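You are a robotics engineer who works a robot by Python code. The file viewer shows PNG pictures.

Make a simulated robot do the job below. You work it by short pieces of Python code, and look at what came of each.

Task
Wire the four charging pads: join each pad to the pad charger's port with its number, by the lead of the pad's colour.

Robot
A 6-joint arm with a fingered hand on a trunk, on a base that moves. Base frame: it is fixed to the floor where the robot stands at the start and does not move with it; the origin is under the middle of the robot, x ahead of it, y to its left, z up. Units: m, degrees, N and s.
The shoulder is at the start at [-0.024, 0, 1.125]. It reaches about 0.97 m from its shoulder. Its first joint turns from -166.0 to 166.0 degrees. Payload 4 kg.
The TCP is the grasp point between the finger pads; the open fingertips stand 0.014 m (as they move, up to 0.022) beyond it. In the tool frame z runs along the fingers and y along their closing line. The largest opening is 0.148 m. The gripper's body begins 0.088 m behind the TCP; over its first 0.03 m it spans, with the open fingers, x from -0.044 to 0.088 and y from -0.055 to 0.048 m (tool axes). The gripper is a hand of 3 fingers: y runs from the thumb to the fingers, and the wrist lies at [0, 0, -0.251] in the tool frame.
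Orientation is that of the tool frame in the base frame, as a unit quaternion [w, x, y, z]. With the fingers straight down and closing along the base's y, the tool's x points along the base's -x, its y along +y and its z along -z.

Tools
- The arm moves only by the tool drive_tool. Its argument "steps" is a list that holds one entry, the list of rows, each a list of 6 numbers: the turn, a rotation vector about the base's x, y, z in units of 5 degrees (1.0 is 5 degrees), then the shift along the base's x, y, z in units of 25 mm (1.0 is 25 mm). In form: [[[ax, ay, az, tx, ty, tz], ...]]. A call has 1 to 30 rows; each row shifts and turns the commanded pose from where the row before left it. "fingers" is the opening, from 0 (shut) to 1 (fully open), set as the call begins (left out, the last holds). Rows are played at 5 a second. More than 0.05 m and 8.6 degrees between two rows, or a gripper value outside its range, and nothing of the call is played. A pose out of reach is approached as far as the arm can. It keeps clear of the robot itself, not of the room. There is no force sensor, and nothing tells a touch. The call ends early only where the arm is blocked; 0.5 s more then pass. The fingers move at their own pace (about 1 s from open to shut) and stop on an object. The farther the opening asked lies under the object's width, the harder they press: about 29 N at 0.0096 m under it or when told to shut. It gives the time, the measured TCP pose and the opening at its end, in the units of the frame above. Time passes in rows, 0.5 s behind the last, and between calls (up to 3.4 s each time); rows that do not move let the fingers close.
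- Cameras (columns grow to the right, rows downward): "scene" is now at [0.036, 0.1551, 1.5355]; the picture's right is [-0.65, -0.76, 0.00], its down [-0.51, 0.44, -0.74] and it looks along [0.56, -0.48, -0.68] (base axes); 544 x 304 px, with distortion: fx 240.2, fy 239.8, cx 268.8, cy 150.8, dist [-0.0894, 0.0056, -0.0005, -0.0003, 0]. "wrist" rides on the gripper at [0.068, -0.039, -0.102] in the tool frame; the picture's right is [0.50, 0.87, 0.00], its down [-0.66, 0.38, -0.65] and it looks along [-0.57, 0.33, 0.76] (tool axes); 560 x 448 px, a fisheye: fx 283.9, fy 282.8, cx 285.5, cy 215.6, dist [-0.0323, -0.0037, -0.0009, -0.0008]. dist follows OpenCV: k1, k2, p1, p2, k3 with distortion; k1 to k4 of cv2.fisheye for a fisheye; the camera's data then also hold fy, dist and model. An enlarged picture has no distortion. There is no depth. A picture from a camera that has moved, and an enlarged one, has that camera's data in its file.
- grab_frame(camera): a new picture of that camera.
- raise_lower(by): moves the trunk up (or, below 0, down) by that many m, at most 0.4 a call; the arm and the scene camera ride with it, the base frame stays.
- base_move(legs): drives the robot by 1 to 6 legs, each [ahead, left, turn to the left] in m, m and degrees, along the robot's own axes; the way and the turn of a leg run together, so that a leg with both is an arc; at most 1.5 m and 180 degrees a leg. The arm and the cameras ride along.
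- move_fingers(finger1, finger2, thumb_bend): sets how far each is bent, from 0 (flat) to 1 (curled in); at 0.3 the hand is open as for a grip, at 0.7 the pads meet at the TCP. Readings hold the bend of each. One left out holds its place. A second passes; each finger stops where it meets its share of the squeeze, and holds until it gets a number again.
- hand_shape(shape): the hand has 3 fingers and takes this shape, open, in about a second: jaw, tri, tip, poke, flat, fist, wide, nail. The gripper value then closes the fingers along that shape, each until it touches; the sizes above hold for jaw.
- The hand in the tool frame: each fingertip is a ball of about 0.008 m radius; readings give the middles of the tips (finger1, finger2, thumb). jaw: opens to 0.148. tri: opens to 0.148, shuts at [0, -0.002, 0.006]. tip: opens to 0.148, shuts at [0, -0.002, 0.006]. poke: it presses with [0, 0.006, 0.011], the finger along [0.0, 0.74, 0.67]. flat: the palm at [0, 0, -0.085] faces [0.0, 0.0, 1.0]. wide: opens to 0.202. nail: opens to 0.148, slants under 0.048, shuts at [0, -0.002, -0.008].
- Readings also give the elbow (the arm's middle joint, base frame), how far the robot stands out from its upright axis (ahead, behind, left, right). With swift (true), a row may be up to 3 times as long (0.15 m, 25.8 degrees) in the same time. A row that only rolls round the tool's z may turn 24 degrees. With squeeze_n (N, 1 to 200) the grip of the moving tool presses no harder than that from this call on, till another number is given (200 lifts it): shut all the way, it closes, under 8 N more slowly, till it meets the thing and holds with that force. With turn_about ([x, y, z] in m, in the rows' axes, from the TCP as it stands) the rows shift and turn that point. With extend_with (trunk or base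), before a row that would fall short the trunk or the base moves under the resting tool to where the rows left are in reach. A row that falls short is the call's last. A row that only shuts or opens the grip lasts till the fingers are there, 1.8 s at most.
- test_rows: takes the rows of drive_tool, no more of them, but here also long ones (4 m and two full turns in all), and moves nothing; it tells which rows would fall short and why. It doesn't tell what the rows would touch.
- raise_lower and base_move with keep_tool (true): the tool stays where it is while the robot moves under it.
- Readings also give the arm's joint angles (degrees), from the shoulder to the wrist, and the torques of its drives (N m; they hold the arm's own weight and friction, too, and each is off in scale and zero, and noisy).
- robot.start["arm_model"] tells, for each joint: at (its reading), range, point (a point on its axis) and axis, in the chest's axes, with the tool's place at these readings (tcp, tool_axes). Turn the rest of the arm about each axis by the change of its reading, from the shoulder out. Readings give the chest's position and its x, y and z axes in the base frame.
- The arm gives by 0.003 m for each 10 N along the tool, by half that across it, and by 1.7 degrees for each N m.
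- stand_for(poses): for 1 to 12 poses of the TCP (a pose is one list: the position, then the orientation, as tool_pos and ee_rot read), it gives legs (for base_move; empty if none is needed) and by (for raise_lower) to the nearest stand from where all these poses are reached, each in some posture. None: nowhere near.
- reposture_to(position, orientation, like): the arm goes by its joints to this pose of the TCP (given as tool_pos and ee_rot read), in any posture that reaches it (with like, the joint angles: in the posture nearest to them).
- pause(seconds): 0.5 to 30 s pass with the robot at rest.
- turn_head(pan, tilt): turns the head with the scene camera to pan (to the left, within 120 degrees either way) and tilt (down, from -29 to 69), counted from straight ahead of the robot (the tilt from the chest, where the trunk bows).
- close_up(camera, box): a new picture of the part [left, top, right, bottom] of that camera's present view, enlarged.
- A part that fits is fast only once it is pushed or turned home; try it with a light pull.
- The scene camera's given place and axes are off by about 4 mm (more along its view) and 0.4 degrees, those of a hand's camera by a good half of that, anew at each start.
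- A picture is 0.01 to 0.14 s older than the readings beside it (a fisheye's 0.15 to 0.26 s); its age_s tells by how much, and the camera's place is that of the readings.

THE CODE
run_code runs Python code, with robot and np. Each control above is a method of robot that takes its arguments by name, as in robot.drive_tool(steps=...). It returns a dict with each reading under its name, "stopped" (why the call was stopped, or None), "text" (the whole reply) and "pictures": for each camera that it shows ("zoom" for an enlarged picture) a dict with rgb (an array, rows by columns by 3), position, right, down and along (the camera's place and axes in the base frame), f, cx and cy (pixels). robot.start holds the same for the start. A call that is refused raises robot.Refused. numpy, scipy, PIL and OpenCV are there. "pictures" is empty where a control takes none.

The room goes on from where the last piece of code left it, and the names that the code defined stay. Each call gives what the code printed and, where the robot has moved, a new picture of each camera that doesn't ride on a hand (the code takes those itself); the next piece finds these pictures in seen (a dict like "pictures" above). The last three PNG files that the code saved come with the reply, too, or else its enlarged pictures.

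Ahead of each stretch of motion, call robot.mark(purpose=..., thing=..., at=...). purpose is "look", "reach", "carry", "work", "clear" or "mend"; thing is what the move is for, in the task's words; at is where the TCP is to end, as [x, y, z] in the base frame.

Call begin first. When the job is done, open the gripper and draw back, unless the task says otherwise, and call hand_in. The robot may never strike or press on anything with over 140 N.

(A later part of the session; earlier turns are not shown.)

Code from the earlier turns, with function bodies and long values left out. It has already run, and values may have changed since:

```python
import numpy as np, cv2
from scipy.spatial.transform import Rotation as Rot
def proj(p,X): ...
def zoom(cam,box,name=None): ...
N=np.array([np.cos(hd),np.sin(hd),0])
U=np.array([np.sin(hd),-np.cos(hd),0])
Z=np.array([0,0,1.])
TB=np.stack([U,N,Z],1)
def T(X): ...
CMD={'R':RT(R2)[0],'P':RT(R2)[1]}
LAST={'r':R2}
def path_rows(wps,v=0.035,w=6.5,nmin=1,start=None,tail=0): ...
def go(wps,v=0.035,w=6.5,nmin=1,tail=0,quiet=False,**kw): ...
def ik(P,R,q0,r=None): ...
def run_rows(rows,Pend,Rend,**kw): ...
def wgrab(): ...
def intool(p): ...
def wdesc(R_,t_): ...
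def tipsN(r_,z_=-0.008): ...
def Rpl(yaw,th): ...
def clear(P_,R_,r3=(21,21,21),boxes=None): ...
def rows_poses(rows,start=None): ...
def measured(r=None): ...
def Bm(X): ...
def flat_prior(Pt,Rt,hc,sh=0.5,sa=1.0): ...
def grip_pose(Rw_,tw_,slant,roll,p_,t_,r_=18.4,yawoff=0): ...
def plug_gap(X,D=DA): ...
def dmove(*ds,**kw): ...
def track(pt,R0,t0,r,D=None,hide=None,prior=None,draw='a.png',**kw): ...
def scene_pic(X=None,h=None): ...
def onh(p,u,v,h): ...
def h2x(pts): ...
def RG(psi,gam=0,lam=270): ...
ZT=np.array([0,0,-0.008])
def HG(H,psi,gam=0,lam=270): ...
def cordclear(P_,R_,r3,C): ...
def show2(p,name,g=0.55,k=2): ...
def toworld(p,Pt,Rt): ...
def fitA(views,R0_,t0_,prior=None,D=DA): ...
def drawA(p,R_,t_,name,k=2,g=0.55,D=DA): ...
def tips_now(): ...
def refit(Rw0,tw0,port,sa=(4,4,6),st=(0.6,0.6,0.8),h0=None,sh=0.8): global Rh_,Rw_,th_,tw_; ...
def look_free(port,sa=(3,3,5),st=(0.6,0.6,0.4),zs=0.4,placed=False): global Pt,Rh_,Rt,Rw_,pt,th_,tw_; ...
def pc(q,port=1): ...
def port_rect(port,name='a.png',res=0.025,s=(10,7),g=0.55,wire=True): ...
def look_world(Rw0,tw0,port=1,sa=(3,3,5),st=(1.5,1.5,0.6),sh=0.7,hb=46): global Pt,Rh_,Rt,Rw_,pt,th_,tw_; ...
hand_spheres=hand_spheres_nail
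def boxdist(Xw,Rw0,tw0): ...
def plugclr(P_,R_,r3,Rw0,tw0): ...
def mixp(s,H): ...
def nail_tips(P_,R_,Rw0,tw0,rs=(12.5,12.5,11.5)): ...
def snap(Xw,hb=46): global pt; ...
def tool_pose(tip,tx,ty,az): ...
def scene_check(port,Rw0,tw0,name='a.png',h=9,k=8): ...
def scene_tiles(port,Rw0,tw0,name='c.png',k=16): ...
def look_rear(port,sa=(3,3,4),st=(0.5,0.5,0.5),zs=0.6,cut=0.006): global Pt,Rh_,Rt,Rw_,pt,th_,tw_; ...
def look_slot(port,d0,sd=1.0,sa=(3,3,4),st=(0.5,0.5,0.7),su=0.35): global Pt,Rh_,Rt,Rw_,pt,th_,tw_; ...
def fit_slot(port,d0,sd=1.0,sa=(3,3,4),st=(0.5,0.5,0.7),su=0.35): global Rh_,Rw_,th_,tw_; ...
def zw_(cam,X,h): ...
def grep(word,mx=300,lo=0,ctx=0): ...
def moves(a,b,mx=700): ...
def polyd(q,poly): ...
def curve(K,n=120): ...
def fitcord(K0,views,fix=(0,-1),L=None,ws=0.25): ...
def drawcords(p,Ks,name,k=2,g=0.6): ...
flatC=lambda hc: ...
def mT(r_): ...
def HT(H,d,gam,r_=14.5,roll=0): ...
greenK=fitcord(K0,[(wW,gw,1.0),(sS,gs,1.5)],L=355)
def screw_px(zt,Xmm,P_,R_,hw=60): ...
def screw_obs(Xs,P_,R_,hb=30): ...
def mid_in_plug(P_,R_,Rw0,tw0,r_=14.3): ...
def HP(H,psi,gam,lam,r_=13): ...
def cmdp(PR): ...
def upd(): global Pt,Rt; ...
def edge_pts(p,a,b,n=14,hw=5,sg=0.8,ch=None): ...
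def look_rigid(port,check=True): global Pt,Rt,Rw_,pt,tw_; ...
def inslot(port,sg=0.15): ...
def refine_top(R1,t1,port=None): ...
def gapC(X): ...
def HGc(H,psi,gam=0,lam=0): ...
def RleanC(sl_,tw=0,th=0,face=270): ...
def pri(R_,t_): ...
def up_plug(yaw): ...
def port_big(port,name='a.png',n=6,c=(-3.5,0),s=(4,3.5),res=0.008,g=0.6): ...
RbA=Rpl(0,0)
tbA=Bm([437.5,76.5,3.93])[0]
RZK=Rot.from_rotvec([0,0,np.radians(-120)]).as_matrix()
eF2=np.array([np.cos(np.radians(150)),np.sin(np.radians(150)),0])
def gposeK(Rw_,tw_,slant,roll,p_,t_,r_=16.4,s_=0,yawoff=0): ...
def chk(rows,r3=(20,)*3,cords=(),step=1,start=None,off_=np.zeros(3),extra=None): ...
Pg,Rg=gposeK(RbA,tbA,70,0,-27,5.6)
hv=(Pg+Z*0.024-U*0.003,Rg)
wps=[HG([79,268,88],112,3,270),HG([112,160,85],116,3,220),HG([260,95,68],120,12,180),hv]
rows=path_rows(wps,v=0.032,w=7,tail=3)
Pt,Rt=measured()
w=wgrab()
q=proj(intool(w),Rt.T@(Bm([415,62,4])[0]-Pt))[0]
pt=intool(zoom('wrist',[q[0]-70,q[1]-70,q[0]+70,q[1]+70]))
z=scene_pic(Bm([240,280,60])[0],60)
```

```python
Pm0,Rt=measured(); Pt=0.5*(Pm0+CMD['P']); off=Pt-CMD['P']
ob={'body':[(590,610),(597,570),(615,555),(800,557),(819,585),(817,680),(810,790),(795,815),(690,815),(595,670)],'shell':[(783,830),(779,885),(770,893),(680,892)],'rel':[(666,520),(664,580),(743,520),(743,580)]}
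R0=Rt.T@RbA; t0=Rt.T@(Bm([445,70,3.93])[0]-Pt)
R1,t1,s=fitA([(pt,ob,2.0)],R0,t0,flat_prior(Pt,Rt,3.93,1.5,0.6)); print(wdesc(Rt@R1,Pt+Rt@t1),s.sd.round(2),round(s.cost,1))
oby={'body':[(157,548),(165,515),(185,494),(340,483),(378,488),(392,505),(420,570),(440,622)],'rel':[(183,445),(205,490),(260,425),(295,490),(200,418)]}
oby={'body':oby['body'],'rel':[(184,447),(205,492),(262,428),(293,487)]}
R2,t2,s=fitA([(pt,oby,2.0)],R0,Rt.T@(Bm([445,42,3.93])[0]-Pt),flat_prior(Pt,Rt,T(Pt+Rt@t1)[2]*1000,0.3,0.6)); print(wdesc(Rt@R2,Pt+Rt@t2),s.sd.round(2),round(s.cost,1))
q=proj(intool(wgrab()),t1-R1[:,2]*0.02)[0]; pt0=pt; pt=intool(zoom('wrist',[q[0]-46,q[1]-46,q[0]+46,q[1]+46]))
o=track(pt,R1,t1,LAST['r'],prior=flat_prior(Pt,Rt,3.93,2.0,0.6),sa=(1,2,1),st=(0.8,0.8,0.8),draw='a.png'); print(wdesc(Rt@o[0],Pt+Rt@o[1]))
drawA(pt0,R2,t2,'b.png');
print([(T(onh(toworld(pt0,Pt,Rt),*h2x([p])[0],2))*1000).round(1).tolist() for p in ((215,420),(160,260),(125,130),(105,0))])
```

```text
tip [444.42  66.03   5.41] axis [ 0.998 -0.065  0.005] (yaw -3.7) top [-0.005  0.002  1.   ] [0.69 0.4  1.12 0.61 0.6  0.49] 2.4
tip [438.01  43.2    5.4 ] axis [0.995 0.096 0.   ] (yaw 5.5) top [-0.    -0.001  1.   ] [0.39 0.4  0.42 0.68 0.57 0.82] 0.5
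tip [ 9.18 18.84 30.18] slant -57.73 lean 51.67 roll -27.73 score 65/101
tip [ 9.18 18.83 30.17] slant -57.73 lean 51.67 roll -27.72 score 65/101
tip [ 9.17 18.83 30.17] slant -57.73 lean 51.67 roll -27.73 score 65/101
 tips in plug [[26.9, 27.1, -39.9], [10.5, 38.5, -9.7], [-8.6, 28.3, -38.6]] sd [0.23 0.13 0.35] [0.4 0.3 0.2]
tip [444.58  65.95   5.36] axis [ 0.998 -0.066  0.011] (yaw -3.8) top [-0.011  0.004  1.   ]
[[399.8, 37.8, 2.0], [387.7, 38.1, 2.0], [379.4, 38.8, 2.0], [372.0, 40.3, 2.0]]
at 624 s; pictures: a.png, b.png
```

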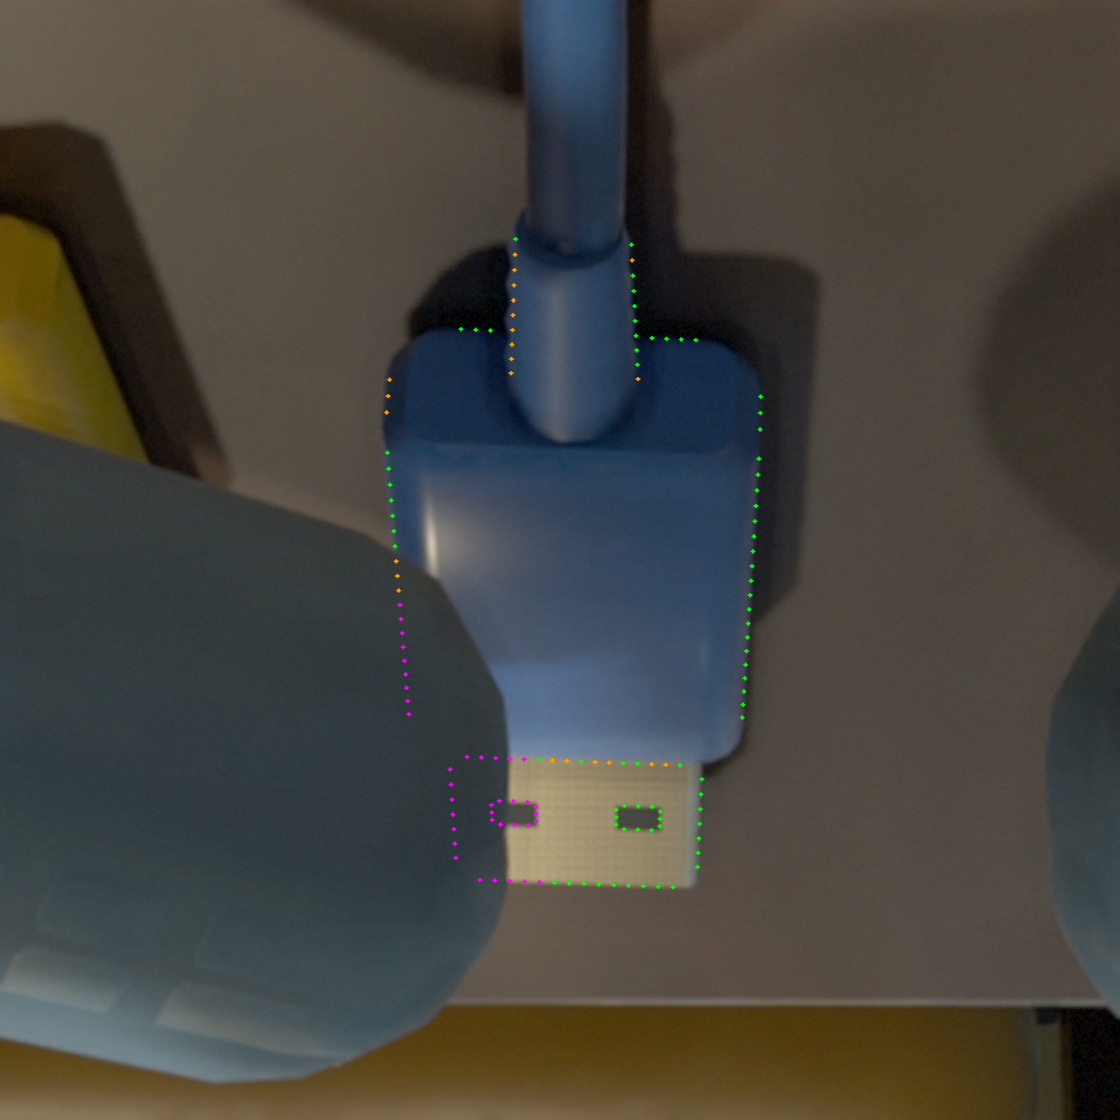

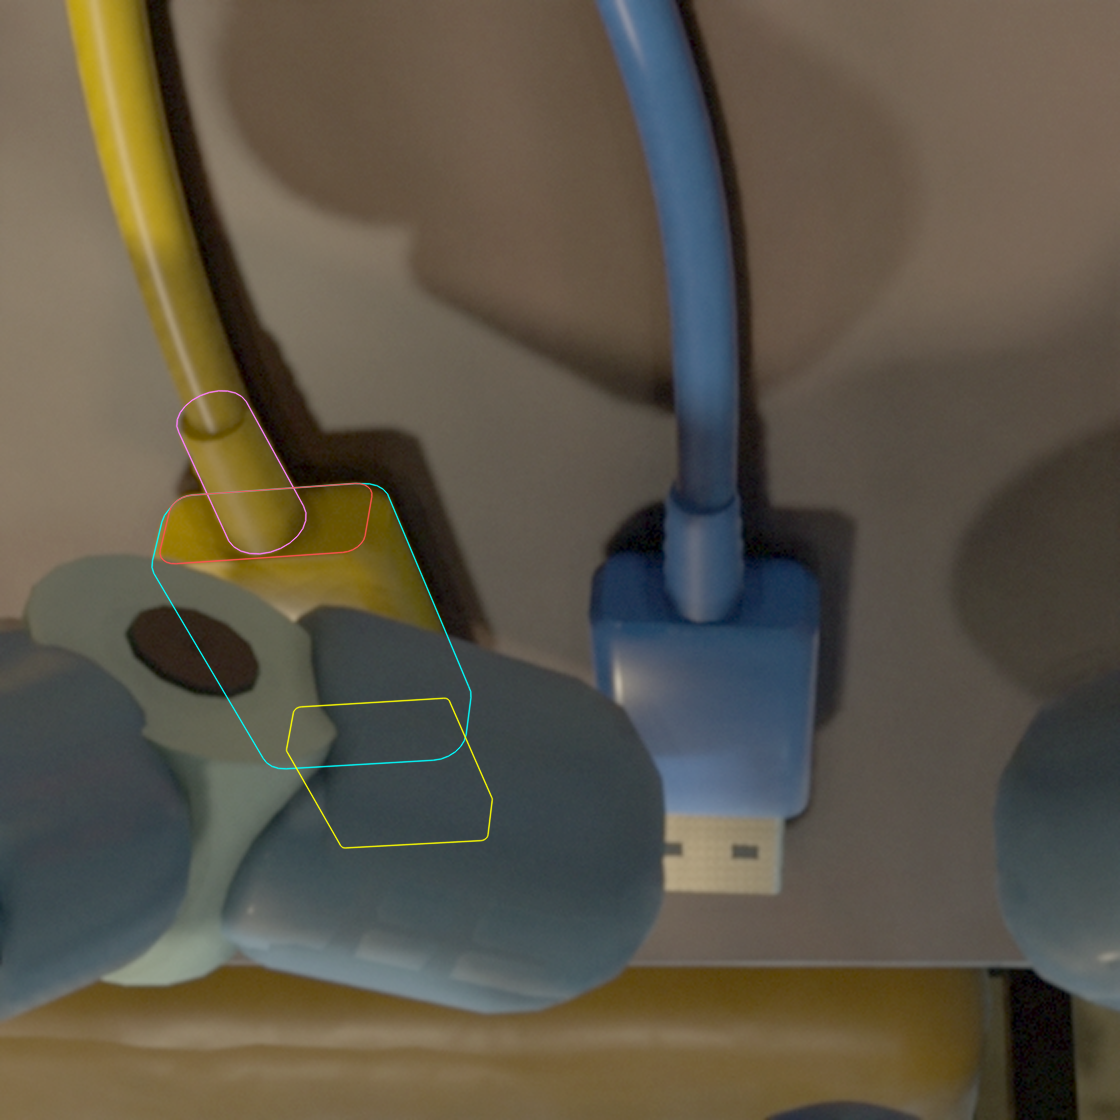

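```python
RbA=Rpl(-3.8,0); tbA=Pt+Rt@o[1]; RyA=Rpl(5.5,0); tyA=Pt+Rt@t2; HT0=T(tbA)[2]*1000-3.93; print(HT0,(RbA[:,0]@TB).round(2))
def gapA(P_,R_,r3,Rw_,tw_):
    X,rad=hand_spheres(r3); Y=(P_+X/1000@R_.T-tw_)@Rw_*1000; d=plug_gap(Y)-rad
    d2=np.hypot(np.hypot(Y[:,0],Y[:,1]),np.maximum(0,np.abs(Y[:,2]+50)-17))-2.5-rad; d=np.minimum(d,d2); return round(float(d.min()),1),int(d.argmin())
sg=np.sign(RbA[:,0]@N)
def gb(slant,t_,s_,p_=-26.5): return gposeK(RbA,tbA,slant,0,p_,t_,20.5,s_*sg)
W=[gb(84,19,4.4),gb(86,11,4.6),gb(85,9.3,9.5),gb(80,7.0,17),gb(72,5.9,24.5)]
for P_,R_ in W: print((((P_+tipsN(0.0205)@R_.T)-tbA)@RbA*1000).round(1).tolist(),gapA(P_,R_,(20.5,)*3,RyA,tyA),clear(P_-Z*HT0/1000,R_,(20.5,)*3))
rows=path_rows([(P_-off,R_) for P_,R_ in W],v=0.005,w=4,tail=3)
chk(rows,(20.5,)*3,off_=off-Z*HT0/1000,extra=lambda P_,R_:gapA(P_+Z*HT0/1000,R_,(20.5,)*3,RyA,tyA))
```

```text
1.426081637043708 [0.07 1.   0.  ]
[[22.2, 19.0, -26.5], [4.4, 22.2, 4.1], [-13.4, 19.0, -26.5]] (8.0, 38) {'table': 14.3}
[[22.4, 11.0, -26.5], [4.6, 13.1, 4.2], [-13.2, 11.0, -26.5]] (1.2, 39) {'table': 6.3}
[[27.3, 9.3, -26.5], [9.5, 12.0, 4.1], [-8.3, 9.3, -26.5]] (1.8, 40) {'table': 4.6}
[[34.8, 7.0, -26.5], [17.0, 12.3, 3.8], [-0.8, 7.0, -26.5]] (-0.3, 43) {'table': 2.3}
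[[42.3, 5.9, -26.5], [24.5, 15.4, 2.7], [6.7, 5.9, -26.5]] (1.8, 43) {'table': 1.2}
[417.  77.  33.] {'table': 21.0} [] [ 13.  36.   0. 113. -42.  25.  56.] (16.2, 39)
[420.  76.  31.] {'table': 19.3} [] [ 15.  36.   0. 113. -34.  24.  48.] (14.3, 39)
[423.  74.  28.] {'table': 17.4} [] [ 17.  37.   0. 112. -24.  23.  37.] (12.0, 38)
[426.  72.  25.] {'table': 15.4} [] [ 19.  37.   0. 111. -14.  23.  27.] (9.5, 38)
[428.  72.  22.] {'table': 12.3} [] [ 21.  38.   0. 110.  -7.  23.  20.] (6.3, 38)
[429.  72.  18.] {'table': 8.4} [] [ 21.  38.   0. 110.  -4.  24.  16.] (3.1, 38)
[429.  74.  15.] {'table': 5.5} [] [ 21.  39.   0. 109.  -5.  24.  17.] (1.6, 39)
[429.  79.  14.] {'table': 3.9} [] [ 20.  39.   0. 109. -10.  23.  23.] (1.3, 43)
[429.  83.  13.] {'table': 2.7} [] [ 18.  40.   0. 108. -18.  23.  32.] (-0.1, 43)
[429.  87.  13.] {'table': 1.9} [] [ 17.  40.   0. 108. -27.  24.  42.] (0.1, 43)
[429.  90.  13.] {'table': 1.4} [] [ 15.  40.   0. 108. -36.  25.  51.] (1.1, 43)
[429.  92.  13.] {'table': 1.2} [] [ 14.  41.   0. 108. -39.  26.  55.] (1.8, 43)
rows 15 bad 0
at 624 s; pictures: none, as the robot has not moved
```

```python
g=gb(83,15.5,4.4); r=go([(g[0]-off,g[1])],v=0.006,w=5,tail=3)
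def lookA(Rw0,tw0,draw='a.png',flat=None,hb=46,back=0.02,**kw):
    """wide plug that stays where it is in the world: pose in the tool frame, tool pose by the command"""
    global pt,Pt,Rt
    r=LAST['r']; Rt=measured()[1]; Pt=CMD['P']+off; Rp=Rt.T@Rw0; tp=Rt.T@(tw0-Pt)
    q=np.clip(proj(intool(wgrab()),tp-Rp[:,2]*back)[0],hb,[559-hb,447-hb]); pt=intool(zoom('wrist',[q[0]-hb,q[1]-hb,q[0]+hb,q[1]+hb]))
    kw.setdefault('sa',(1.5,3,1.5)); kw.setdefault('st',(1.5,1.2,1.5))
    o=track(pt,Rp,tp,r,prior=None if flat is None else flat_prior(Pt,Rt,flat,2.0,0.6),draw=draw,**kw); print(wdesc(Rt@o[0],Pt+Rt@o[1])); return o
o=lookA(RbA,tbA,flat=5.36)
```

```text
t 625.8 tcp(T) [429.4223  71.4442  14.3   ] err mm(T) [-0.0717  1.4204 -0.9234] rot err [ 0.094  -0.0059 -0.1105] stopped None
 bend [0.69, 0.69, 0.56] tips [[0.0172, 0.0105, -0.008], [-0.019, 0.0103, -0.0091], [-0.0002, -0.0205, -0.0095]] 
 q [20.0, 38.2, 0.0, 110.0, -10.6, 23.0, 23.6] tau [2.01, -19.07, 0.32, -4.14, -0.05, -0.2, -0.14]
tip [ 9.54  9.28 11.76] slant -76.67 lean 59.63 roll -11.47 score 103/152
tip [ 9.78  9.44 12.16] slant -76.04 lean 59.54 roll -12.19 score 101/152
tip [ 9.78  9.44 12.16] slant -76.04 lean 59.54 roll -12.19 score 101/152
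 tips in plug [[21.1, 17.0, -24.6], [2.7, 21.7, 6.2], [-14.4, 18.4, -25.4]] sd [0.14 0.08 0.19] [0.4 0.3 0.1]
tip [443.54  67.14   4.06] axis [ 0.998 -0.063  0.005] (yaw -3.6) top [-0.006 -0.002  1.   ]
at 626 s; pictures: scene, a.png
```

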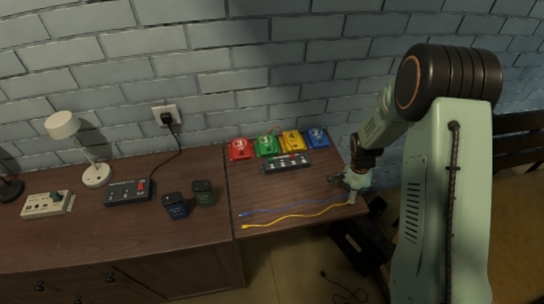

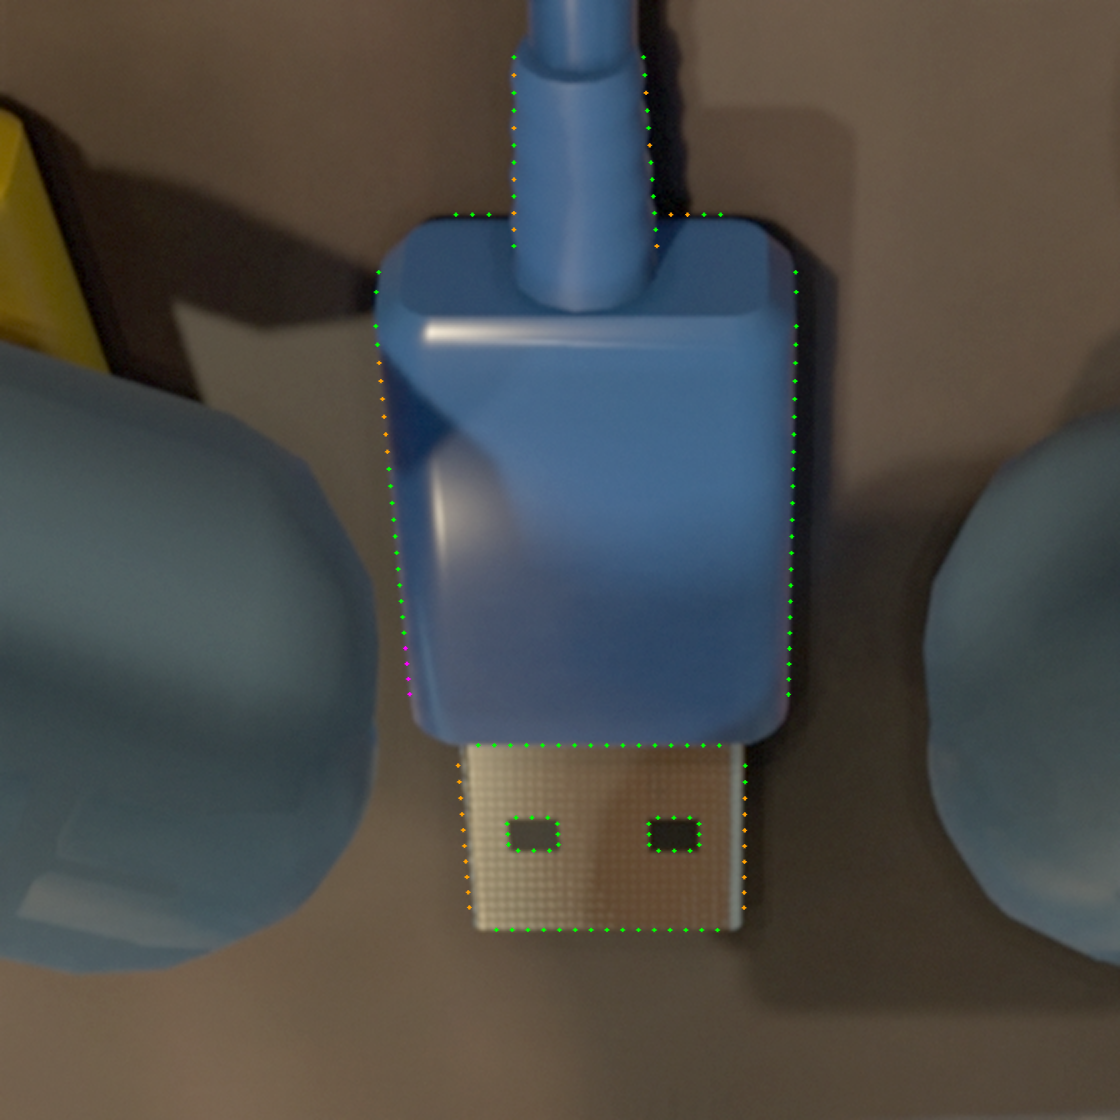

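```python
dsh=Pt+Rt@o[1]-tbA; tbA=tbA+dsh; tyA=tyA+dsh; HT0=T(tbA)[2]*1000-3.93
W=[gb(84,10.8,4.8),gb(84,9.5,9.5),gb(82,7.3,17),gb(76,6.2,22.5),gb(70,5.8,25.5)]
rows=path_rows([(P_-off,R_) for P_,R_ in W],v=0.005,w=4,tail=3)
print([gapA(P_+off,R_,(20.5,)*3,RyA,tyA)[0] for P_,R_ in rows_poses(rows)])
r=run_rows(rows,W[-1][0]-off,W[-1][1]); TAU0=r['joint torques']
o=lookA(RbA,tbA+RbA[:,0]*sg*0.0228,flat=4.0,sa=(1.5,10,1.5),st=(2,1.2,2.5)); show2(wgrab(),'b.png',0.7,2)
```

```text
[4.2, 2.2, 1.8, 1.1, 0.3, 0.6, 1.3, 2.0, 2.3, 2.3, 2.3, 2.3]
t 628.7 tcp(T) [431.3209  92.9385  11.1   ] err mm(T) [0.2528 0.7509 4.194 ] rot err [-0.2973 -0.051  -0.1006] stopped None
 bend [0.69, 0.69, 0.57] tips [[0.0172, 0.0105, -0.008], [-0.019, 0.0103, -0.0091], [-0.0003, -0.0199, -0.009]] 
 q [13.0, 40.9, 0.0, 107.5, -42.1, 27.7, 59.1] tau [1.39, -14.83, 0.34, -2.47, 0.34, -1.02, -0.02]
tip [14.6   9.31  4.71] slant -50.57 lean 58.14 roll -33.22 score 23/117
tip [13.67 10.25  4.23] slant -52.80 lean 56.38 roll -31.61 score 21/116
tip [13.41 10.39  4.34] slant -55.03 lean 54.01 roll -29.60 score 19/120
 tips in plug [[20.5, 2.8, -28.3], [0.3, 14.5, -0.6], [-14.4, 3.9, -31.1]] sd [0.58 0.69 0.74] [0.9 0.6 1.2]
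tip [448.9   91.55   7.36] axis [1.    0.004 0.007] (yaw 0.2) top [-0.007  0.001  1.   ]
at 629 s; pictures: scene, a.png, b.png
```

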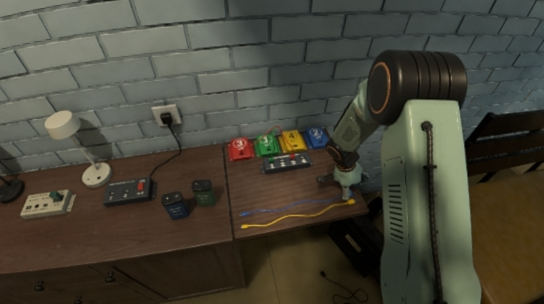

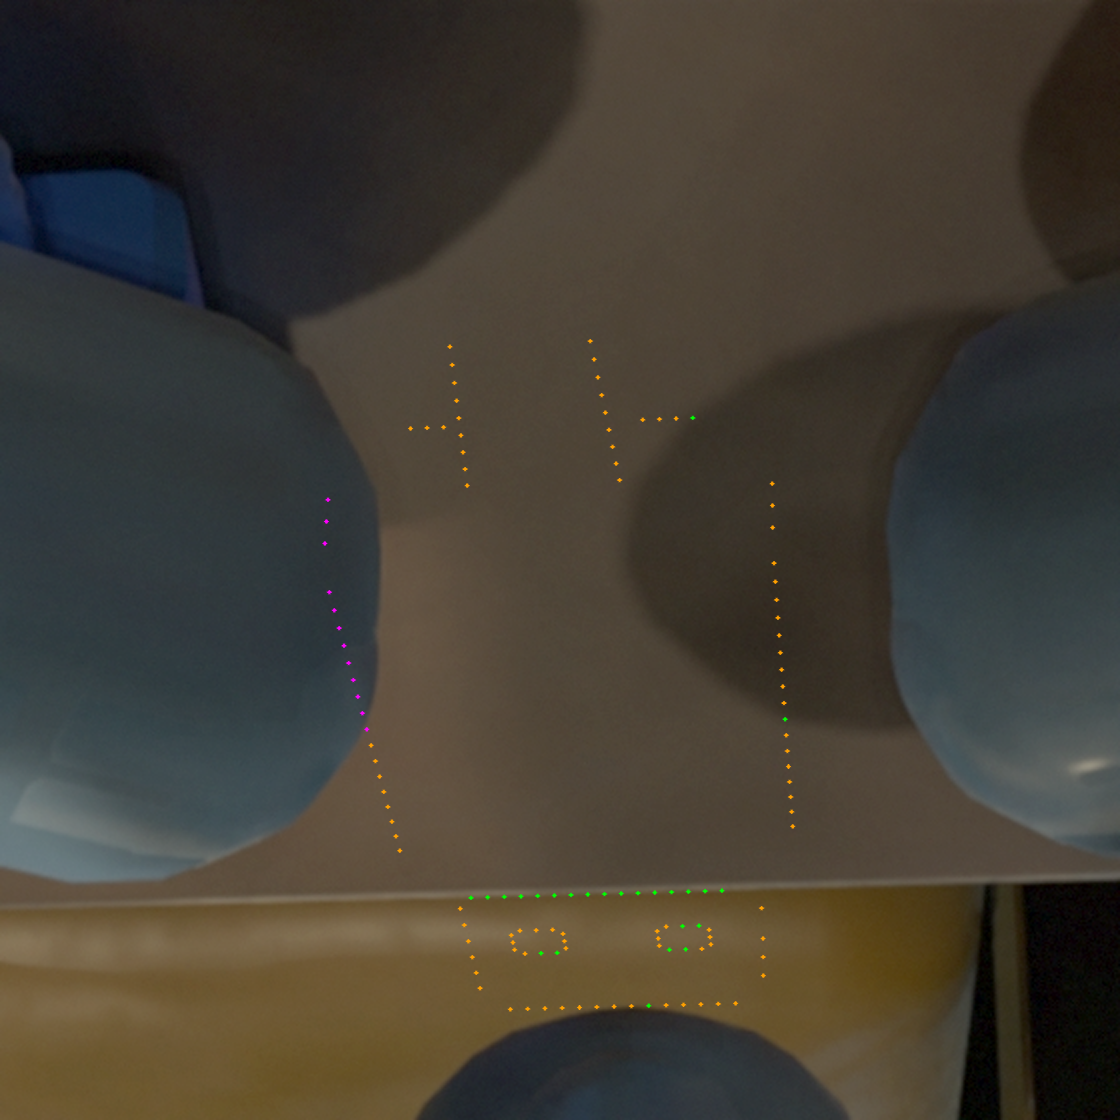

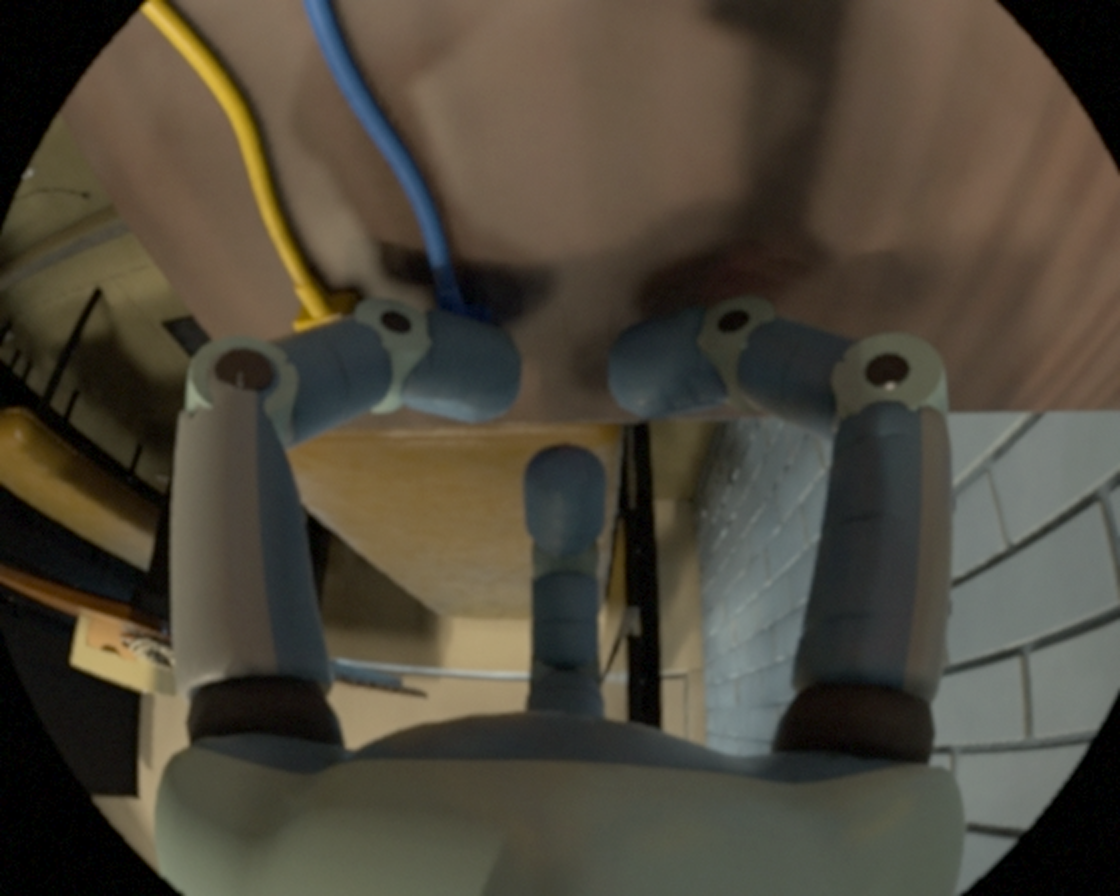

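```python
tn=tips_now(); print((tn*1000).round(1).tolist())
Pm0,Rt=measured(); Pt=Pm0+TB@np.array([0,-0.7,0])/1000
q=proj(intool(wgrab()),Rt.T@(Bm([405,58,4])[0]-Pt))[0]; pt=intool(zoom('wrist',[q[0]-60,q[1]-60,q[0]+60,q[1]+60])); im=drawA(pt,Rt.T@RbA,Rt.T@(tbA-Pt),'a.png'); drawA(pt,Rt.T@RyA,Rt.T@(tyA-Pt),'b.png')
print((((Pt+tn@Rt.T)-tbA)@RbA*1000).round(1).tolist())
z=scene_pic(Bm([420,60,10])[0],12); show2(z,'c.png',0.6,2)
```

```text
[[16.6, 11.4, -7.3], [-18.5, 11.1, -8.3], [-0.3, -18.7, -8.2]]
[[42.4, 10.8, -24.5], [24.7, 22.3, 3.6], [7.9, 11.7, -25.3]]
at 629 s; pictures: scene, a.png, b.png, c.png
```

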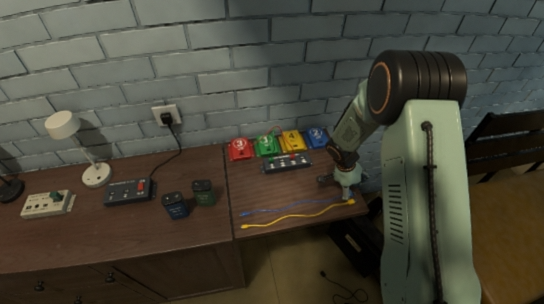

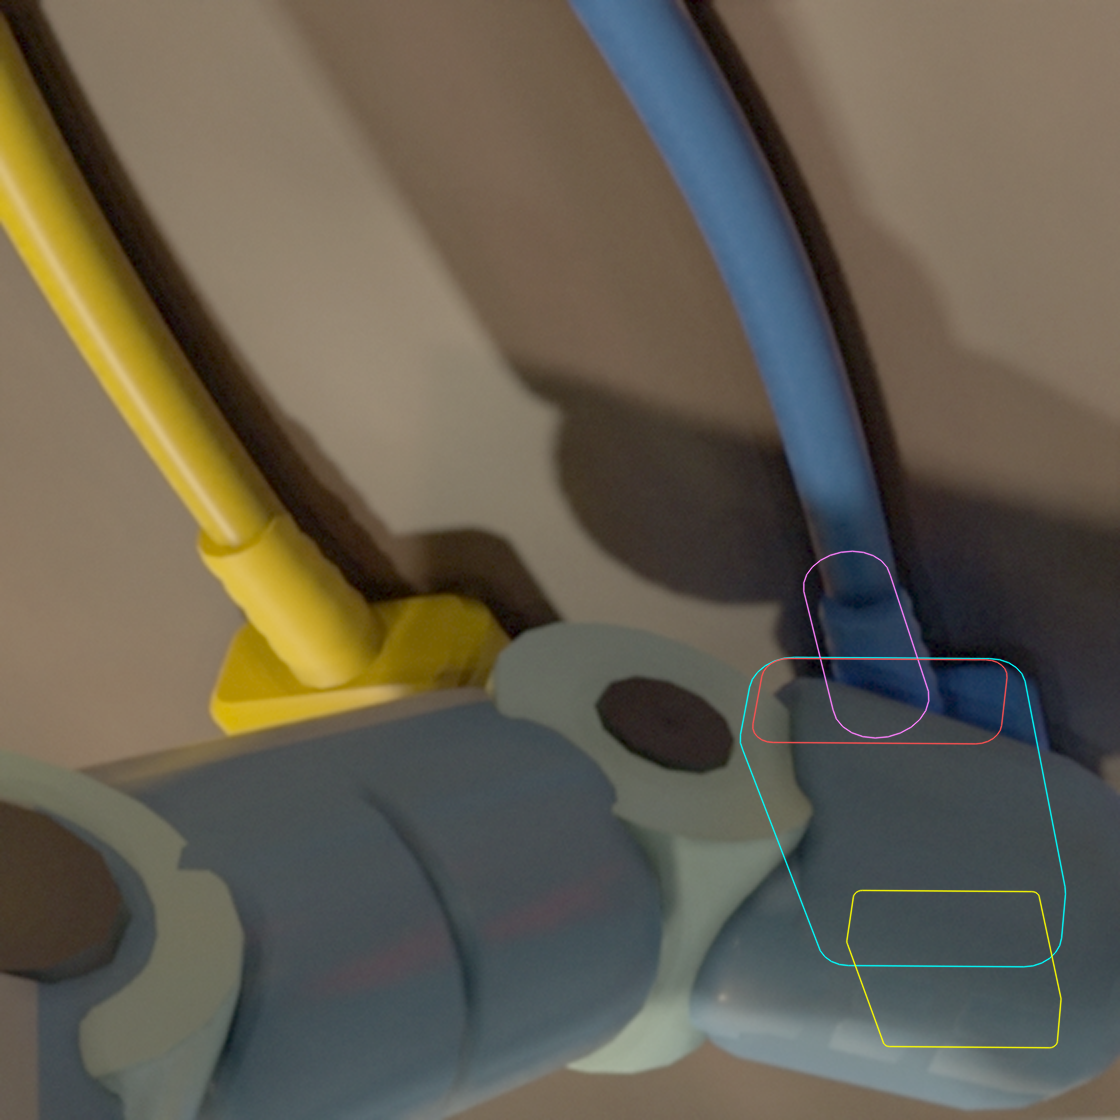

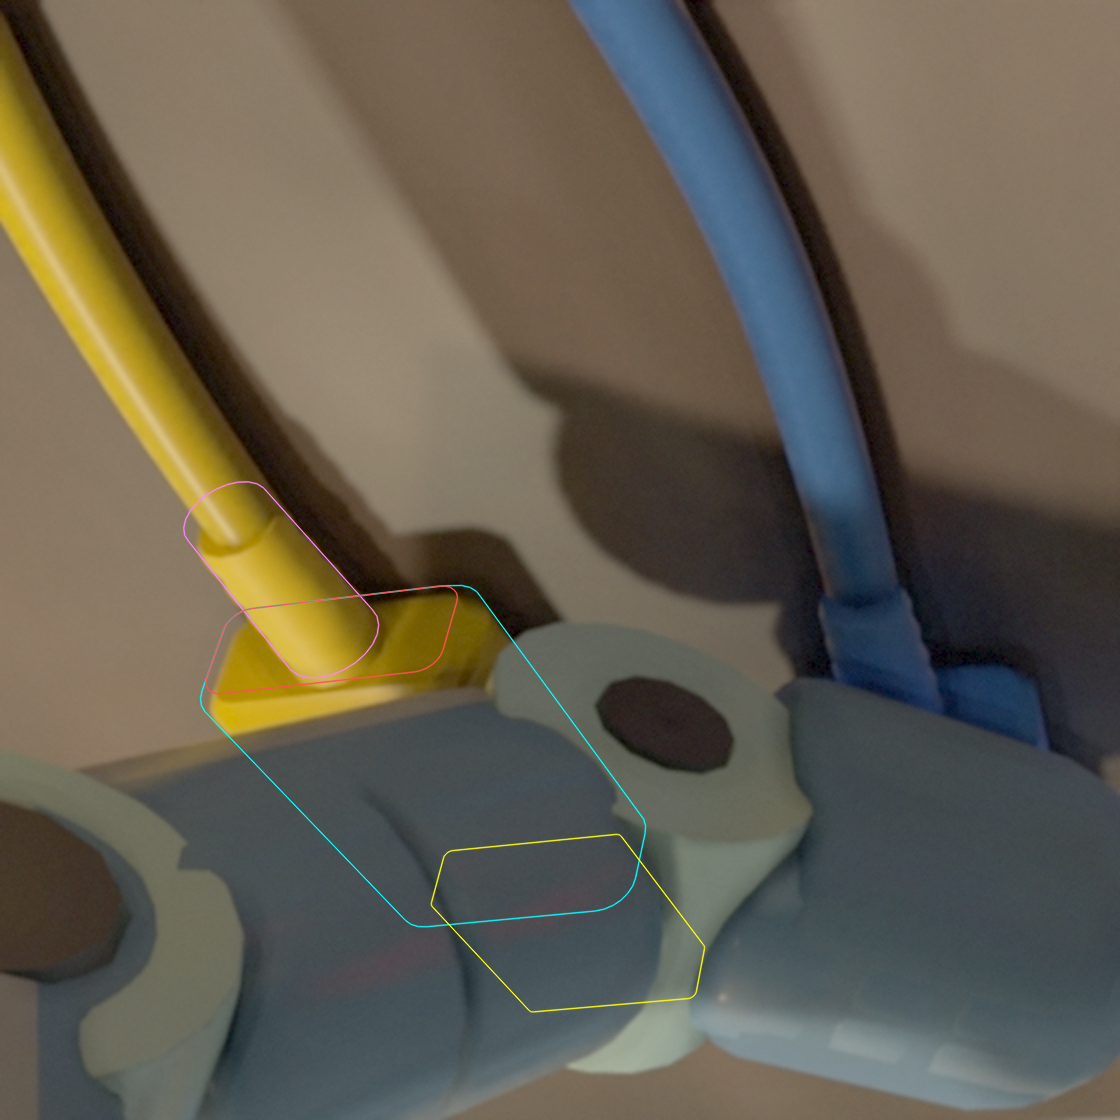

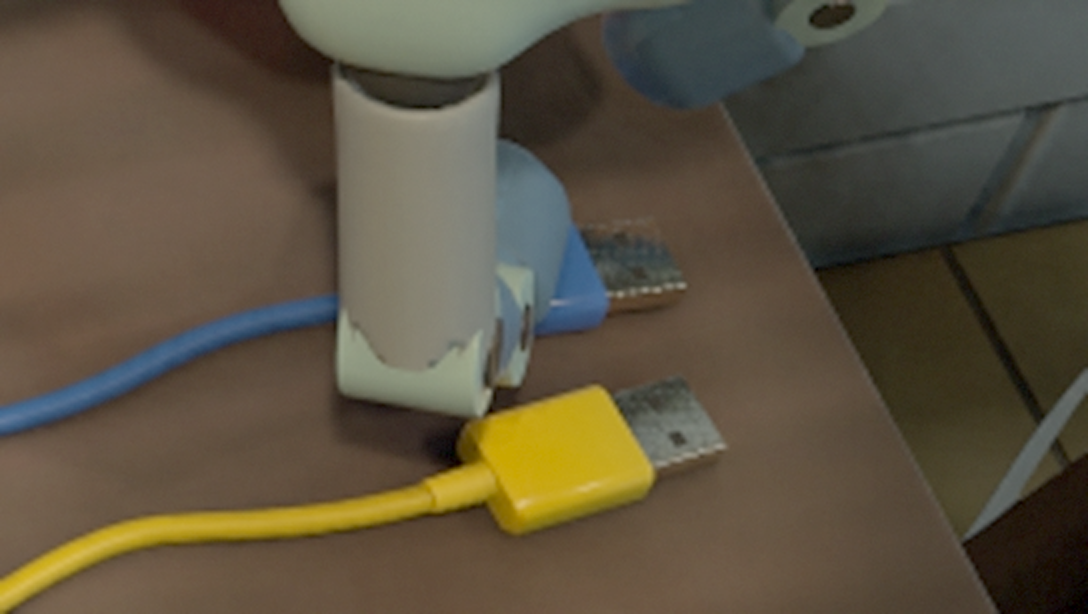

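```python
def fpose(Xf,R_,i=1): return Xf-R_@tn[i],R_
Rf=RG(116.2,4,356)
def fb(x,t_,p_=-25.5): return fpose(tbA+RbA@np.array([x*sg,t_,p_])/1000,Rf)
W=[(CMD['P']+off+Z*0.009,CMD['R']),fb(-6,18,-22),fb(-13.0,15),fb(-13.0,8.2)]
rows=path_rows([(P_-off,R_) for P_,R_ in W],v=0.008,w=6,tail=1)
r3=(20.1,21.5,20.3)
chk(rows,r3,off_=off,extra=lambda P_,R_:(gapA(P_,R_,r3,RyA,tyA),gapA(P_,R_,r3,RbA,tbA)))
W2=[fb(-10.5,7.2),fb(-7,6.0),fb(10,6.0)]
rows2=path_rows([(P_-off,R_) for P_,R_ in W2],v=0.005,w=6,tail=2,start=(W[-1][0]-off,Rf))
chk(rows2,r3,off_=off,start=(W[-1][0]-off,Rf),extra=lambda P_,R_:(gapA(P_,R_,r3,RyA,tyA),(((P_+tn@R_.T)-tbA)@RbA*1000).round(1).tolist()))
```

```text
[428.  94.  17.] {'table': 4.5} [] [ 13.  41.   0. 108. -43.  27.  60.] ((4.5, 43), (-3.1, 38))
[427.  92.  21.] {'table': 9.3} [] [ 14.  40.   0. 108. -39.  27.  56.] ((7.4, 43), (1.3, 38))
[422.  87.  23.] {'table': 11.4} [] [ 15.  39.   0. 109. -31.  25.  48.] ((8.9, 43), (3.4, 38))
[417.  82.  23.] {'table': 12.4} [] [ 17.  38.   0. 110. -21.  24.  36.] ((10.8, 40), (5.1, 38))
[412.  77.  23.] {'table': 13.3} [] [ 18.  38.   0. 110.  -9.  24.  24.] ((10.1, 38), (8.8, 38))
[407.  71.  23.] {'table': 14.2} [] [ 20.  38.   0. 111.   2.  24.  12.] ((9.7, 38), (7.3, 19))
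[402.  66.  23.] {'table': 13.6} [] [ 22.  38.   0. 111.  11.  26.   2.] ((10.1, 38), (5.6, 19))
[398.  60.  21.] {'table': 11.0} [] [ 22.  38.   0. 112.  15.  26.  -3.] ((6.4, 19), (3.7, 19))
[396.  57.  17.] {'table': 6.5} [] [ 22.  38.   0. 112.  16.  25.  -3.] ((1.1, 19), (1.4, 19))
[396.  57.  13.] {'table': 3.4} [] [ 22.  38.   0. 112.  16.  25.  -4.] ((-1.2, 19), (-0.8, 19))
rows 11 bad 0
[396.  58.  13.] {'table': 2.7} [] [ 22.  38.   0. 112.  16.  25.  -3.] ((-1.4, 38), [[6.3, 8.7, -55.8], [-11.4, 7.6, -25.5], [-28.2, 9.6, -56.2]])
[396.  62.  12.] {'table': 1.7} [] [ 22.  39.   0. 111.  16.  25.  -3.] ((-0.9, 38), [[9.8, 7.7, -55.8], [-7.9, 6.6, -25.5], [-24.6, 8.6, -56.2]])
[396.  66.  11.] {'table': 1.2} [] [ 22.  39.   0. 110.  16.  25.  -2.] ((0.8, 39), [[14.0, 7.2, -55.8], [-3.8, 6.0, -25.5], [-20.5, 8.1, -56.2]])
[397.  70.  11.] {'table': 1.2} [] [ 22.  40.   0. 110.  15.  26.  -2.] ((3.0, 40), [[18.2, 7.1, -55.8], [0.4, 6.0, -25.5], [-16.3, 8.0, -56.2]])
[397.  74.  11.] {'table': 1.2} [] [ 22.  40.   0. 109.  15.  26.  -2.] ((4.1, 43), [[22.4, 7.1, -55.8], [4.6, 6.0, -25.5], [-12.1, 8.0, -56.2]])
[397.  78.  11.] {'table': 1.2} [] [ 22.  40.   0. 108.  15.  27.  -1.] ((4.8, 43), [[26.1, 7.1, -55.8], [8.3, 6.0, -25.5], [-8.4, 8.0, -56.2]])
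[397.  80.  11.] {'table': 1.2} [] [ 22.  40.   0. 108.  15.  27.  -1.] ((5.4, 43), [[27.8, 7.1, -55.8], [10.0, 6.0, -25.5], [-6.7, 8.0, -56.2]])
rows 9 bad 0
at 629 s; pictures: none, as the robot has not moved
```

```python
Rf=RG(116.2,8,356)
W=[(CMD['P']+off+Z*0.010,CMD['R']),fb(-6,18,-22),fb(-12.8,15),fb(-12.8,7.8)]
rows=path_rows([(P_-off,R_) for P_,R_ in W],v=0.008,w=6,tail=3)
robot.mark(purpose='mend',thing='wide plug of the blue lead: slide it clear of the yellow one',at=[float(x) for x in fb(10,6)[0]])
r=run_rows(rows,W[-1][0]-off,Rf)
o=lookA(RbA,tbA,flat=4.0,back=0.026); tn=tips_now(); print(((tn-o[1])@o[0]*1000).round(1).tolist())
z=scene_pic(Bm([420,60,10])[0],12); show2(z,'c.png',0.6,2)
```

```text
t 631.6 tcp(T) [396.0454  56.116    9.    ] err mm(T) [1.3898 0.2631 1.2972] rot err [-0.4113 -0.2961 -0.0506] stopped None
 bend [0.69, 0.7, 0.56] tips [[0.0172, 0.0105, -0.008], [-0.0165, 0.0098, -0.0091], [-0.0002, -0.0205, -0.0077]] 
 q [24.2, 38.8, 0.0, 111.0, 22.2, 28.0, -10.4] tau [1.42, -17.71, 0.71, -2.64, 0.02, 0.14, -0.05]
tip [47.37 10.57 -2.06] slant -105.89 lean 59.32 roll 13.93 score 82/103
tip [47.37 10.57 -2.06] slant -105.89 lean 59.32 roll 13.93 score 82/103
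tip [47.77 10.71 -1.71] slant -105.23 lean 59.47 roll 13.28 score 77/103
 tips in plug [[3.5, 13.7, -54.6], [-14.1, 10.8, -25.9], [-32.1, 13.6, -55.2]] sd [0.22 0.18 0.22] [0.4 0.4 0.2]
tip [441.75  68.55   2.41] axis [ 0.998 -0.062  0.006] (yaw -3.6) top [-0.006  0.003  1.   ]
[[3.8, 13.4, -53.6], [-13.4, 10.5, -24.3], [-31.5, 13.8, -54.6]]
at 632 s; pictures: scene, a.png, c.png
```

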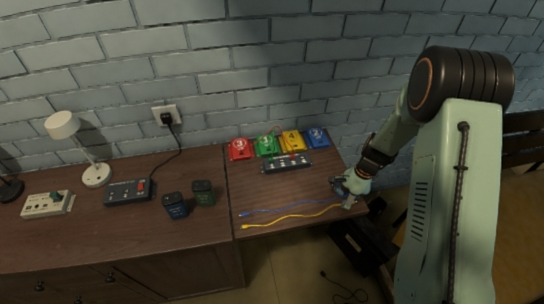

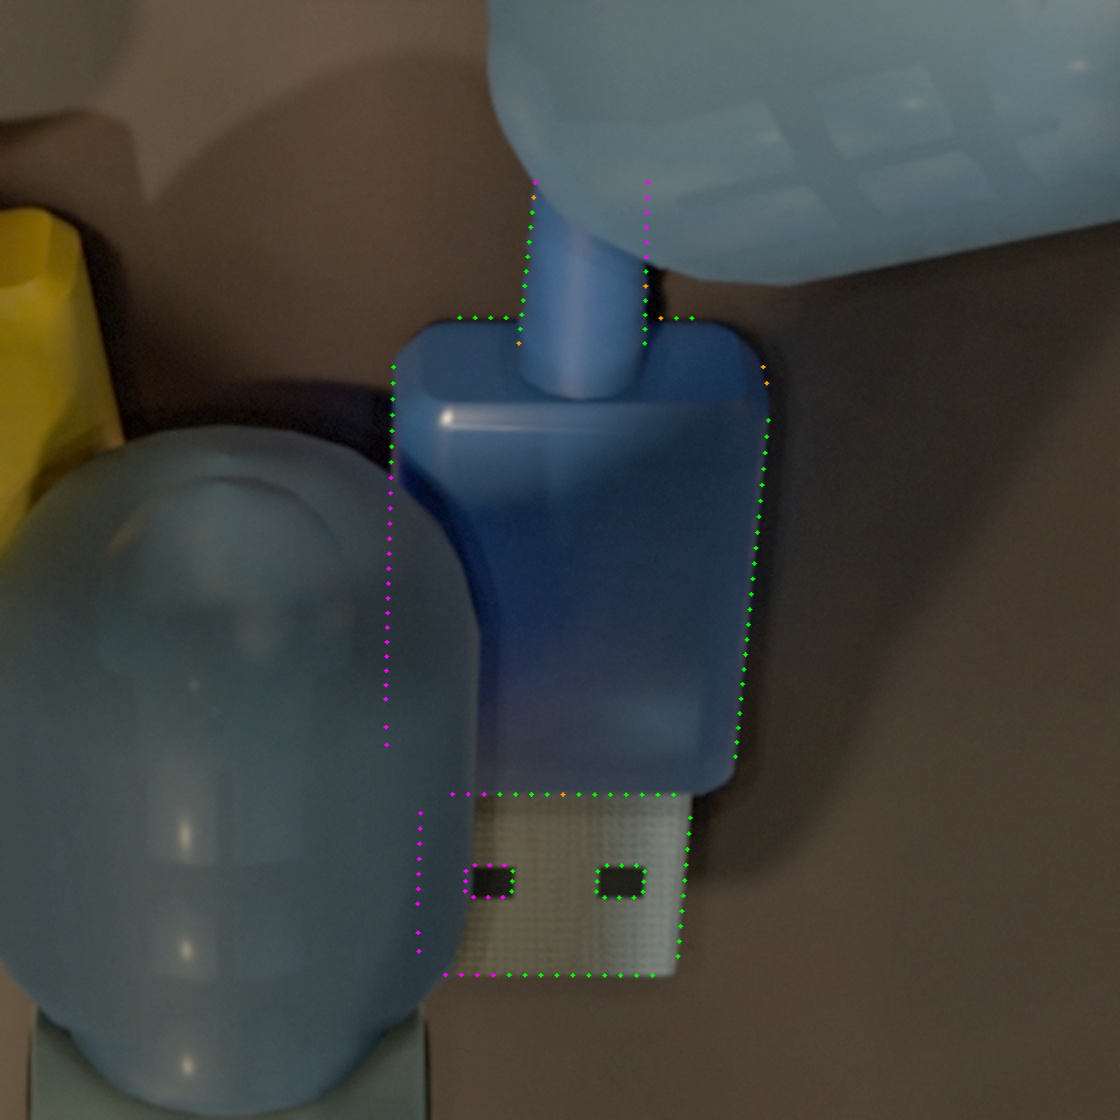

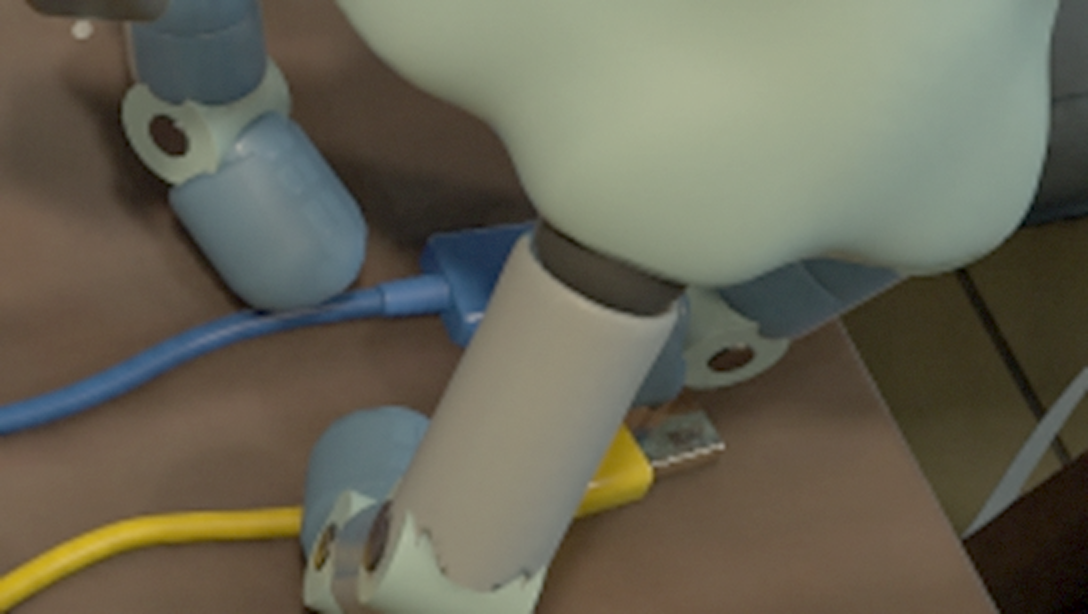

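```python
Rb1,tb1=Rt@o[0],Pt+Rt@o[1]
r=dmove([0.1,1.5,-0.3],[0.1,2.5,-0.7],[0.2,3,-0.8],tail=3)
o=lookA(Rb1,tb1+N*0.004,flat=2.6,back=0.026,sa=(1.5,6,1.5),st=(2,1.2,2.5))
```

```text
t 632.9 tcp(T) [395.8901  63.8066   5.    ] err mm(T) [ 0.8345  0.9538 -0.9028] rot err [-0.3951 -0.1329 -0.1592] stopped None
 bend [0.69, 0.68, 0.56] tips [[0.0172, 0.0105, -0.008], [-0.0175, 0.0109, -0.0083], [-0.0002, -0.0205, -0.0077]] 
 q [23.9, 39.8, 0.0, 109.6, 22.0, 28.5, -9.8] tau [2.36, -19.91, 0.79, -3.56, 0.04, -0.09, -0.15]
tip [48.34  7.17 -5.41] slant -109.40 lean 64.76 roll 17.18 score 88/120
tip [49.14  7.47 -4.73] slant -109.33 lean 64.71 roll 17.03 score 81/119
tip [49.15  7.47 -4.72] slant -109.34 lean 64.70 roll 17.04 score 81/119
 tips in plug [[5.4, 10.4, -53.9], [-14.6, 6.5, -25.8], [-29.9, 10.4, -58.1]] sd [0.24 0.21 0.24] [0.4 0.4 0.1]
tip [442.01  78.94   3.89] axis [0.999 0.035 0.005] (yaw 2.0) top [-0.005  0.     1.   ]
at 633 s; pictures: scene, a.png
```

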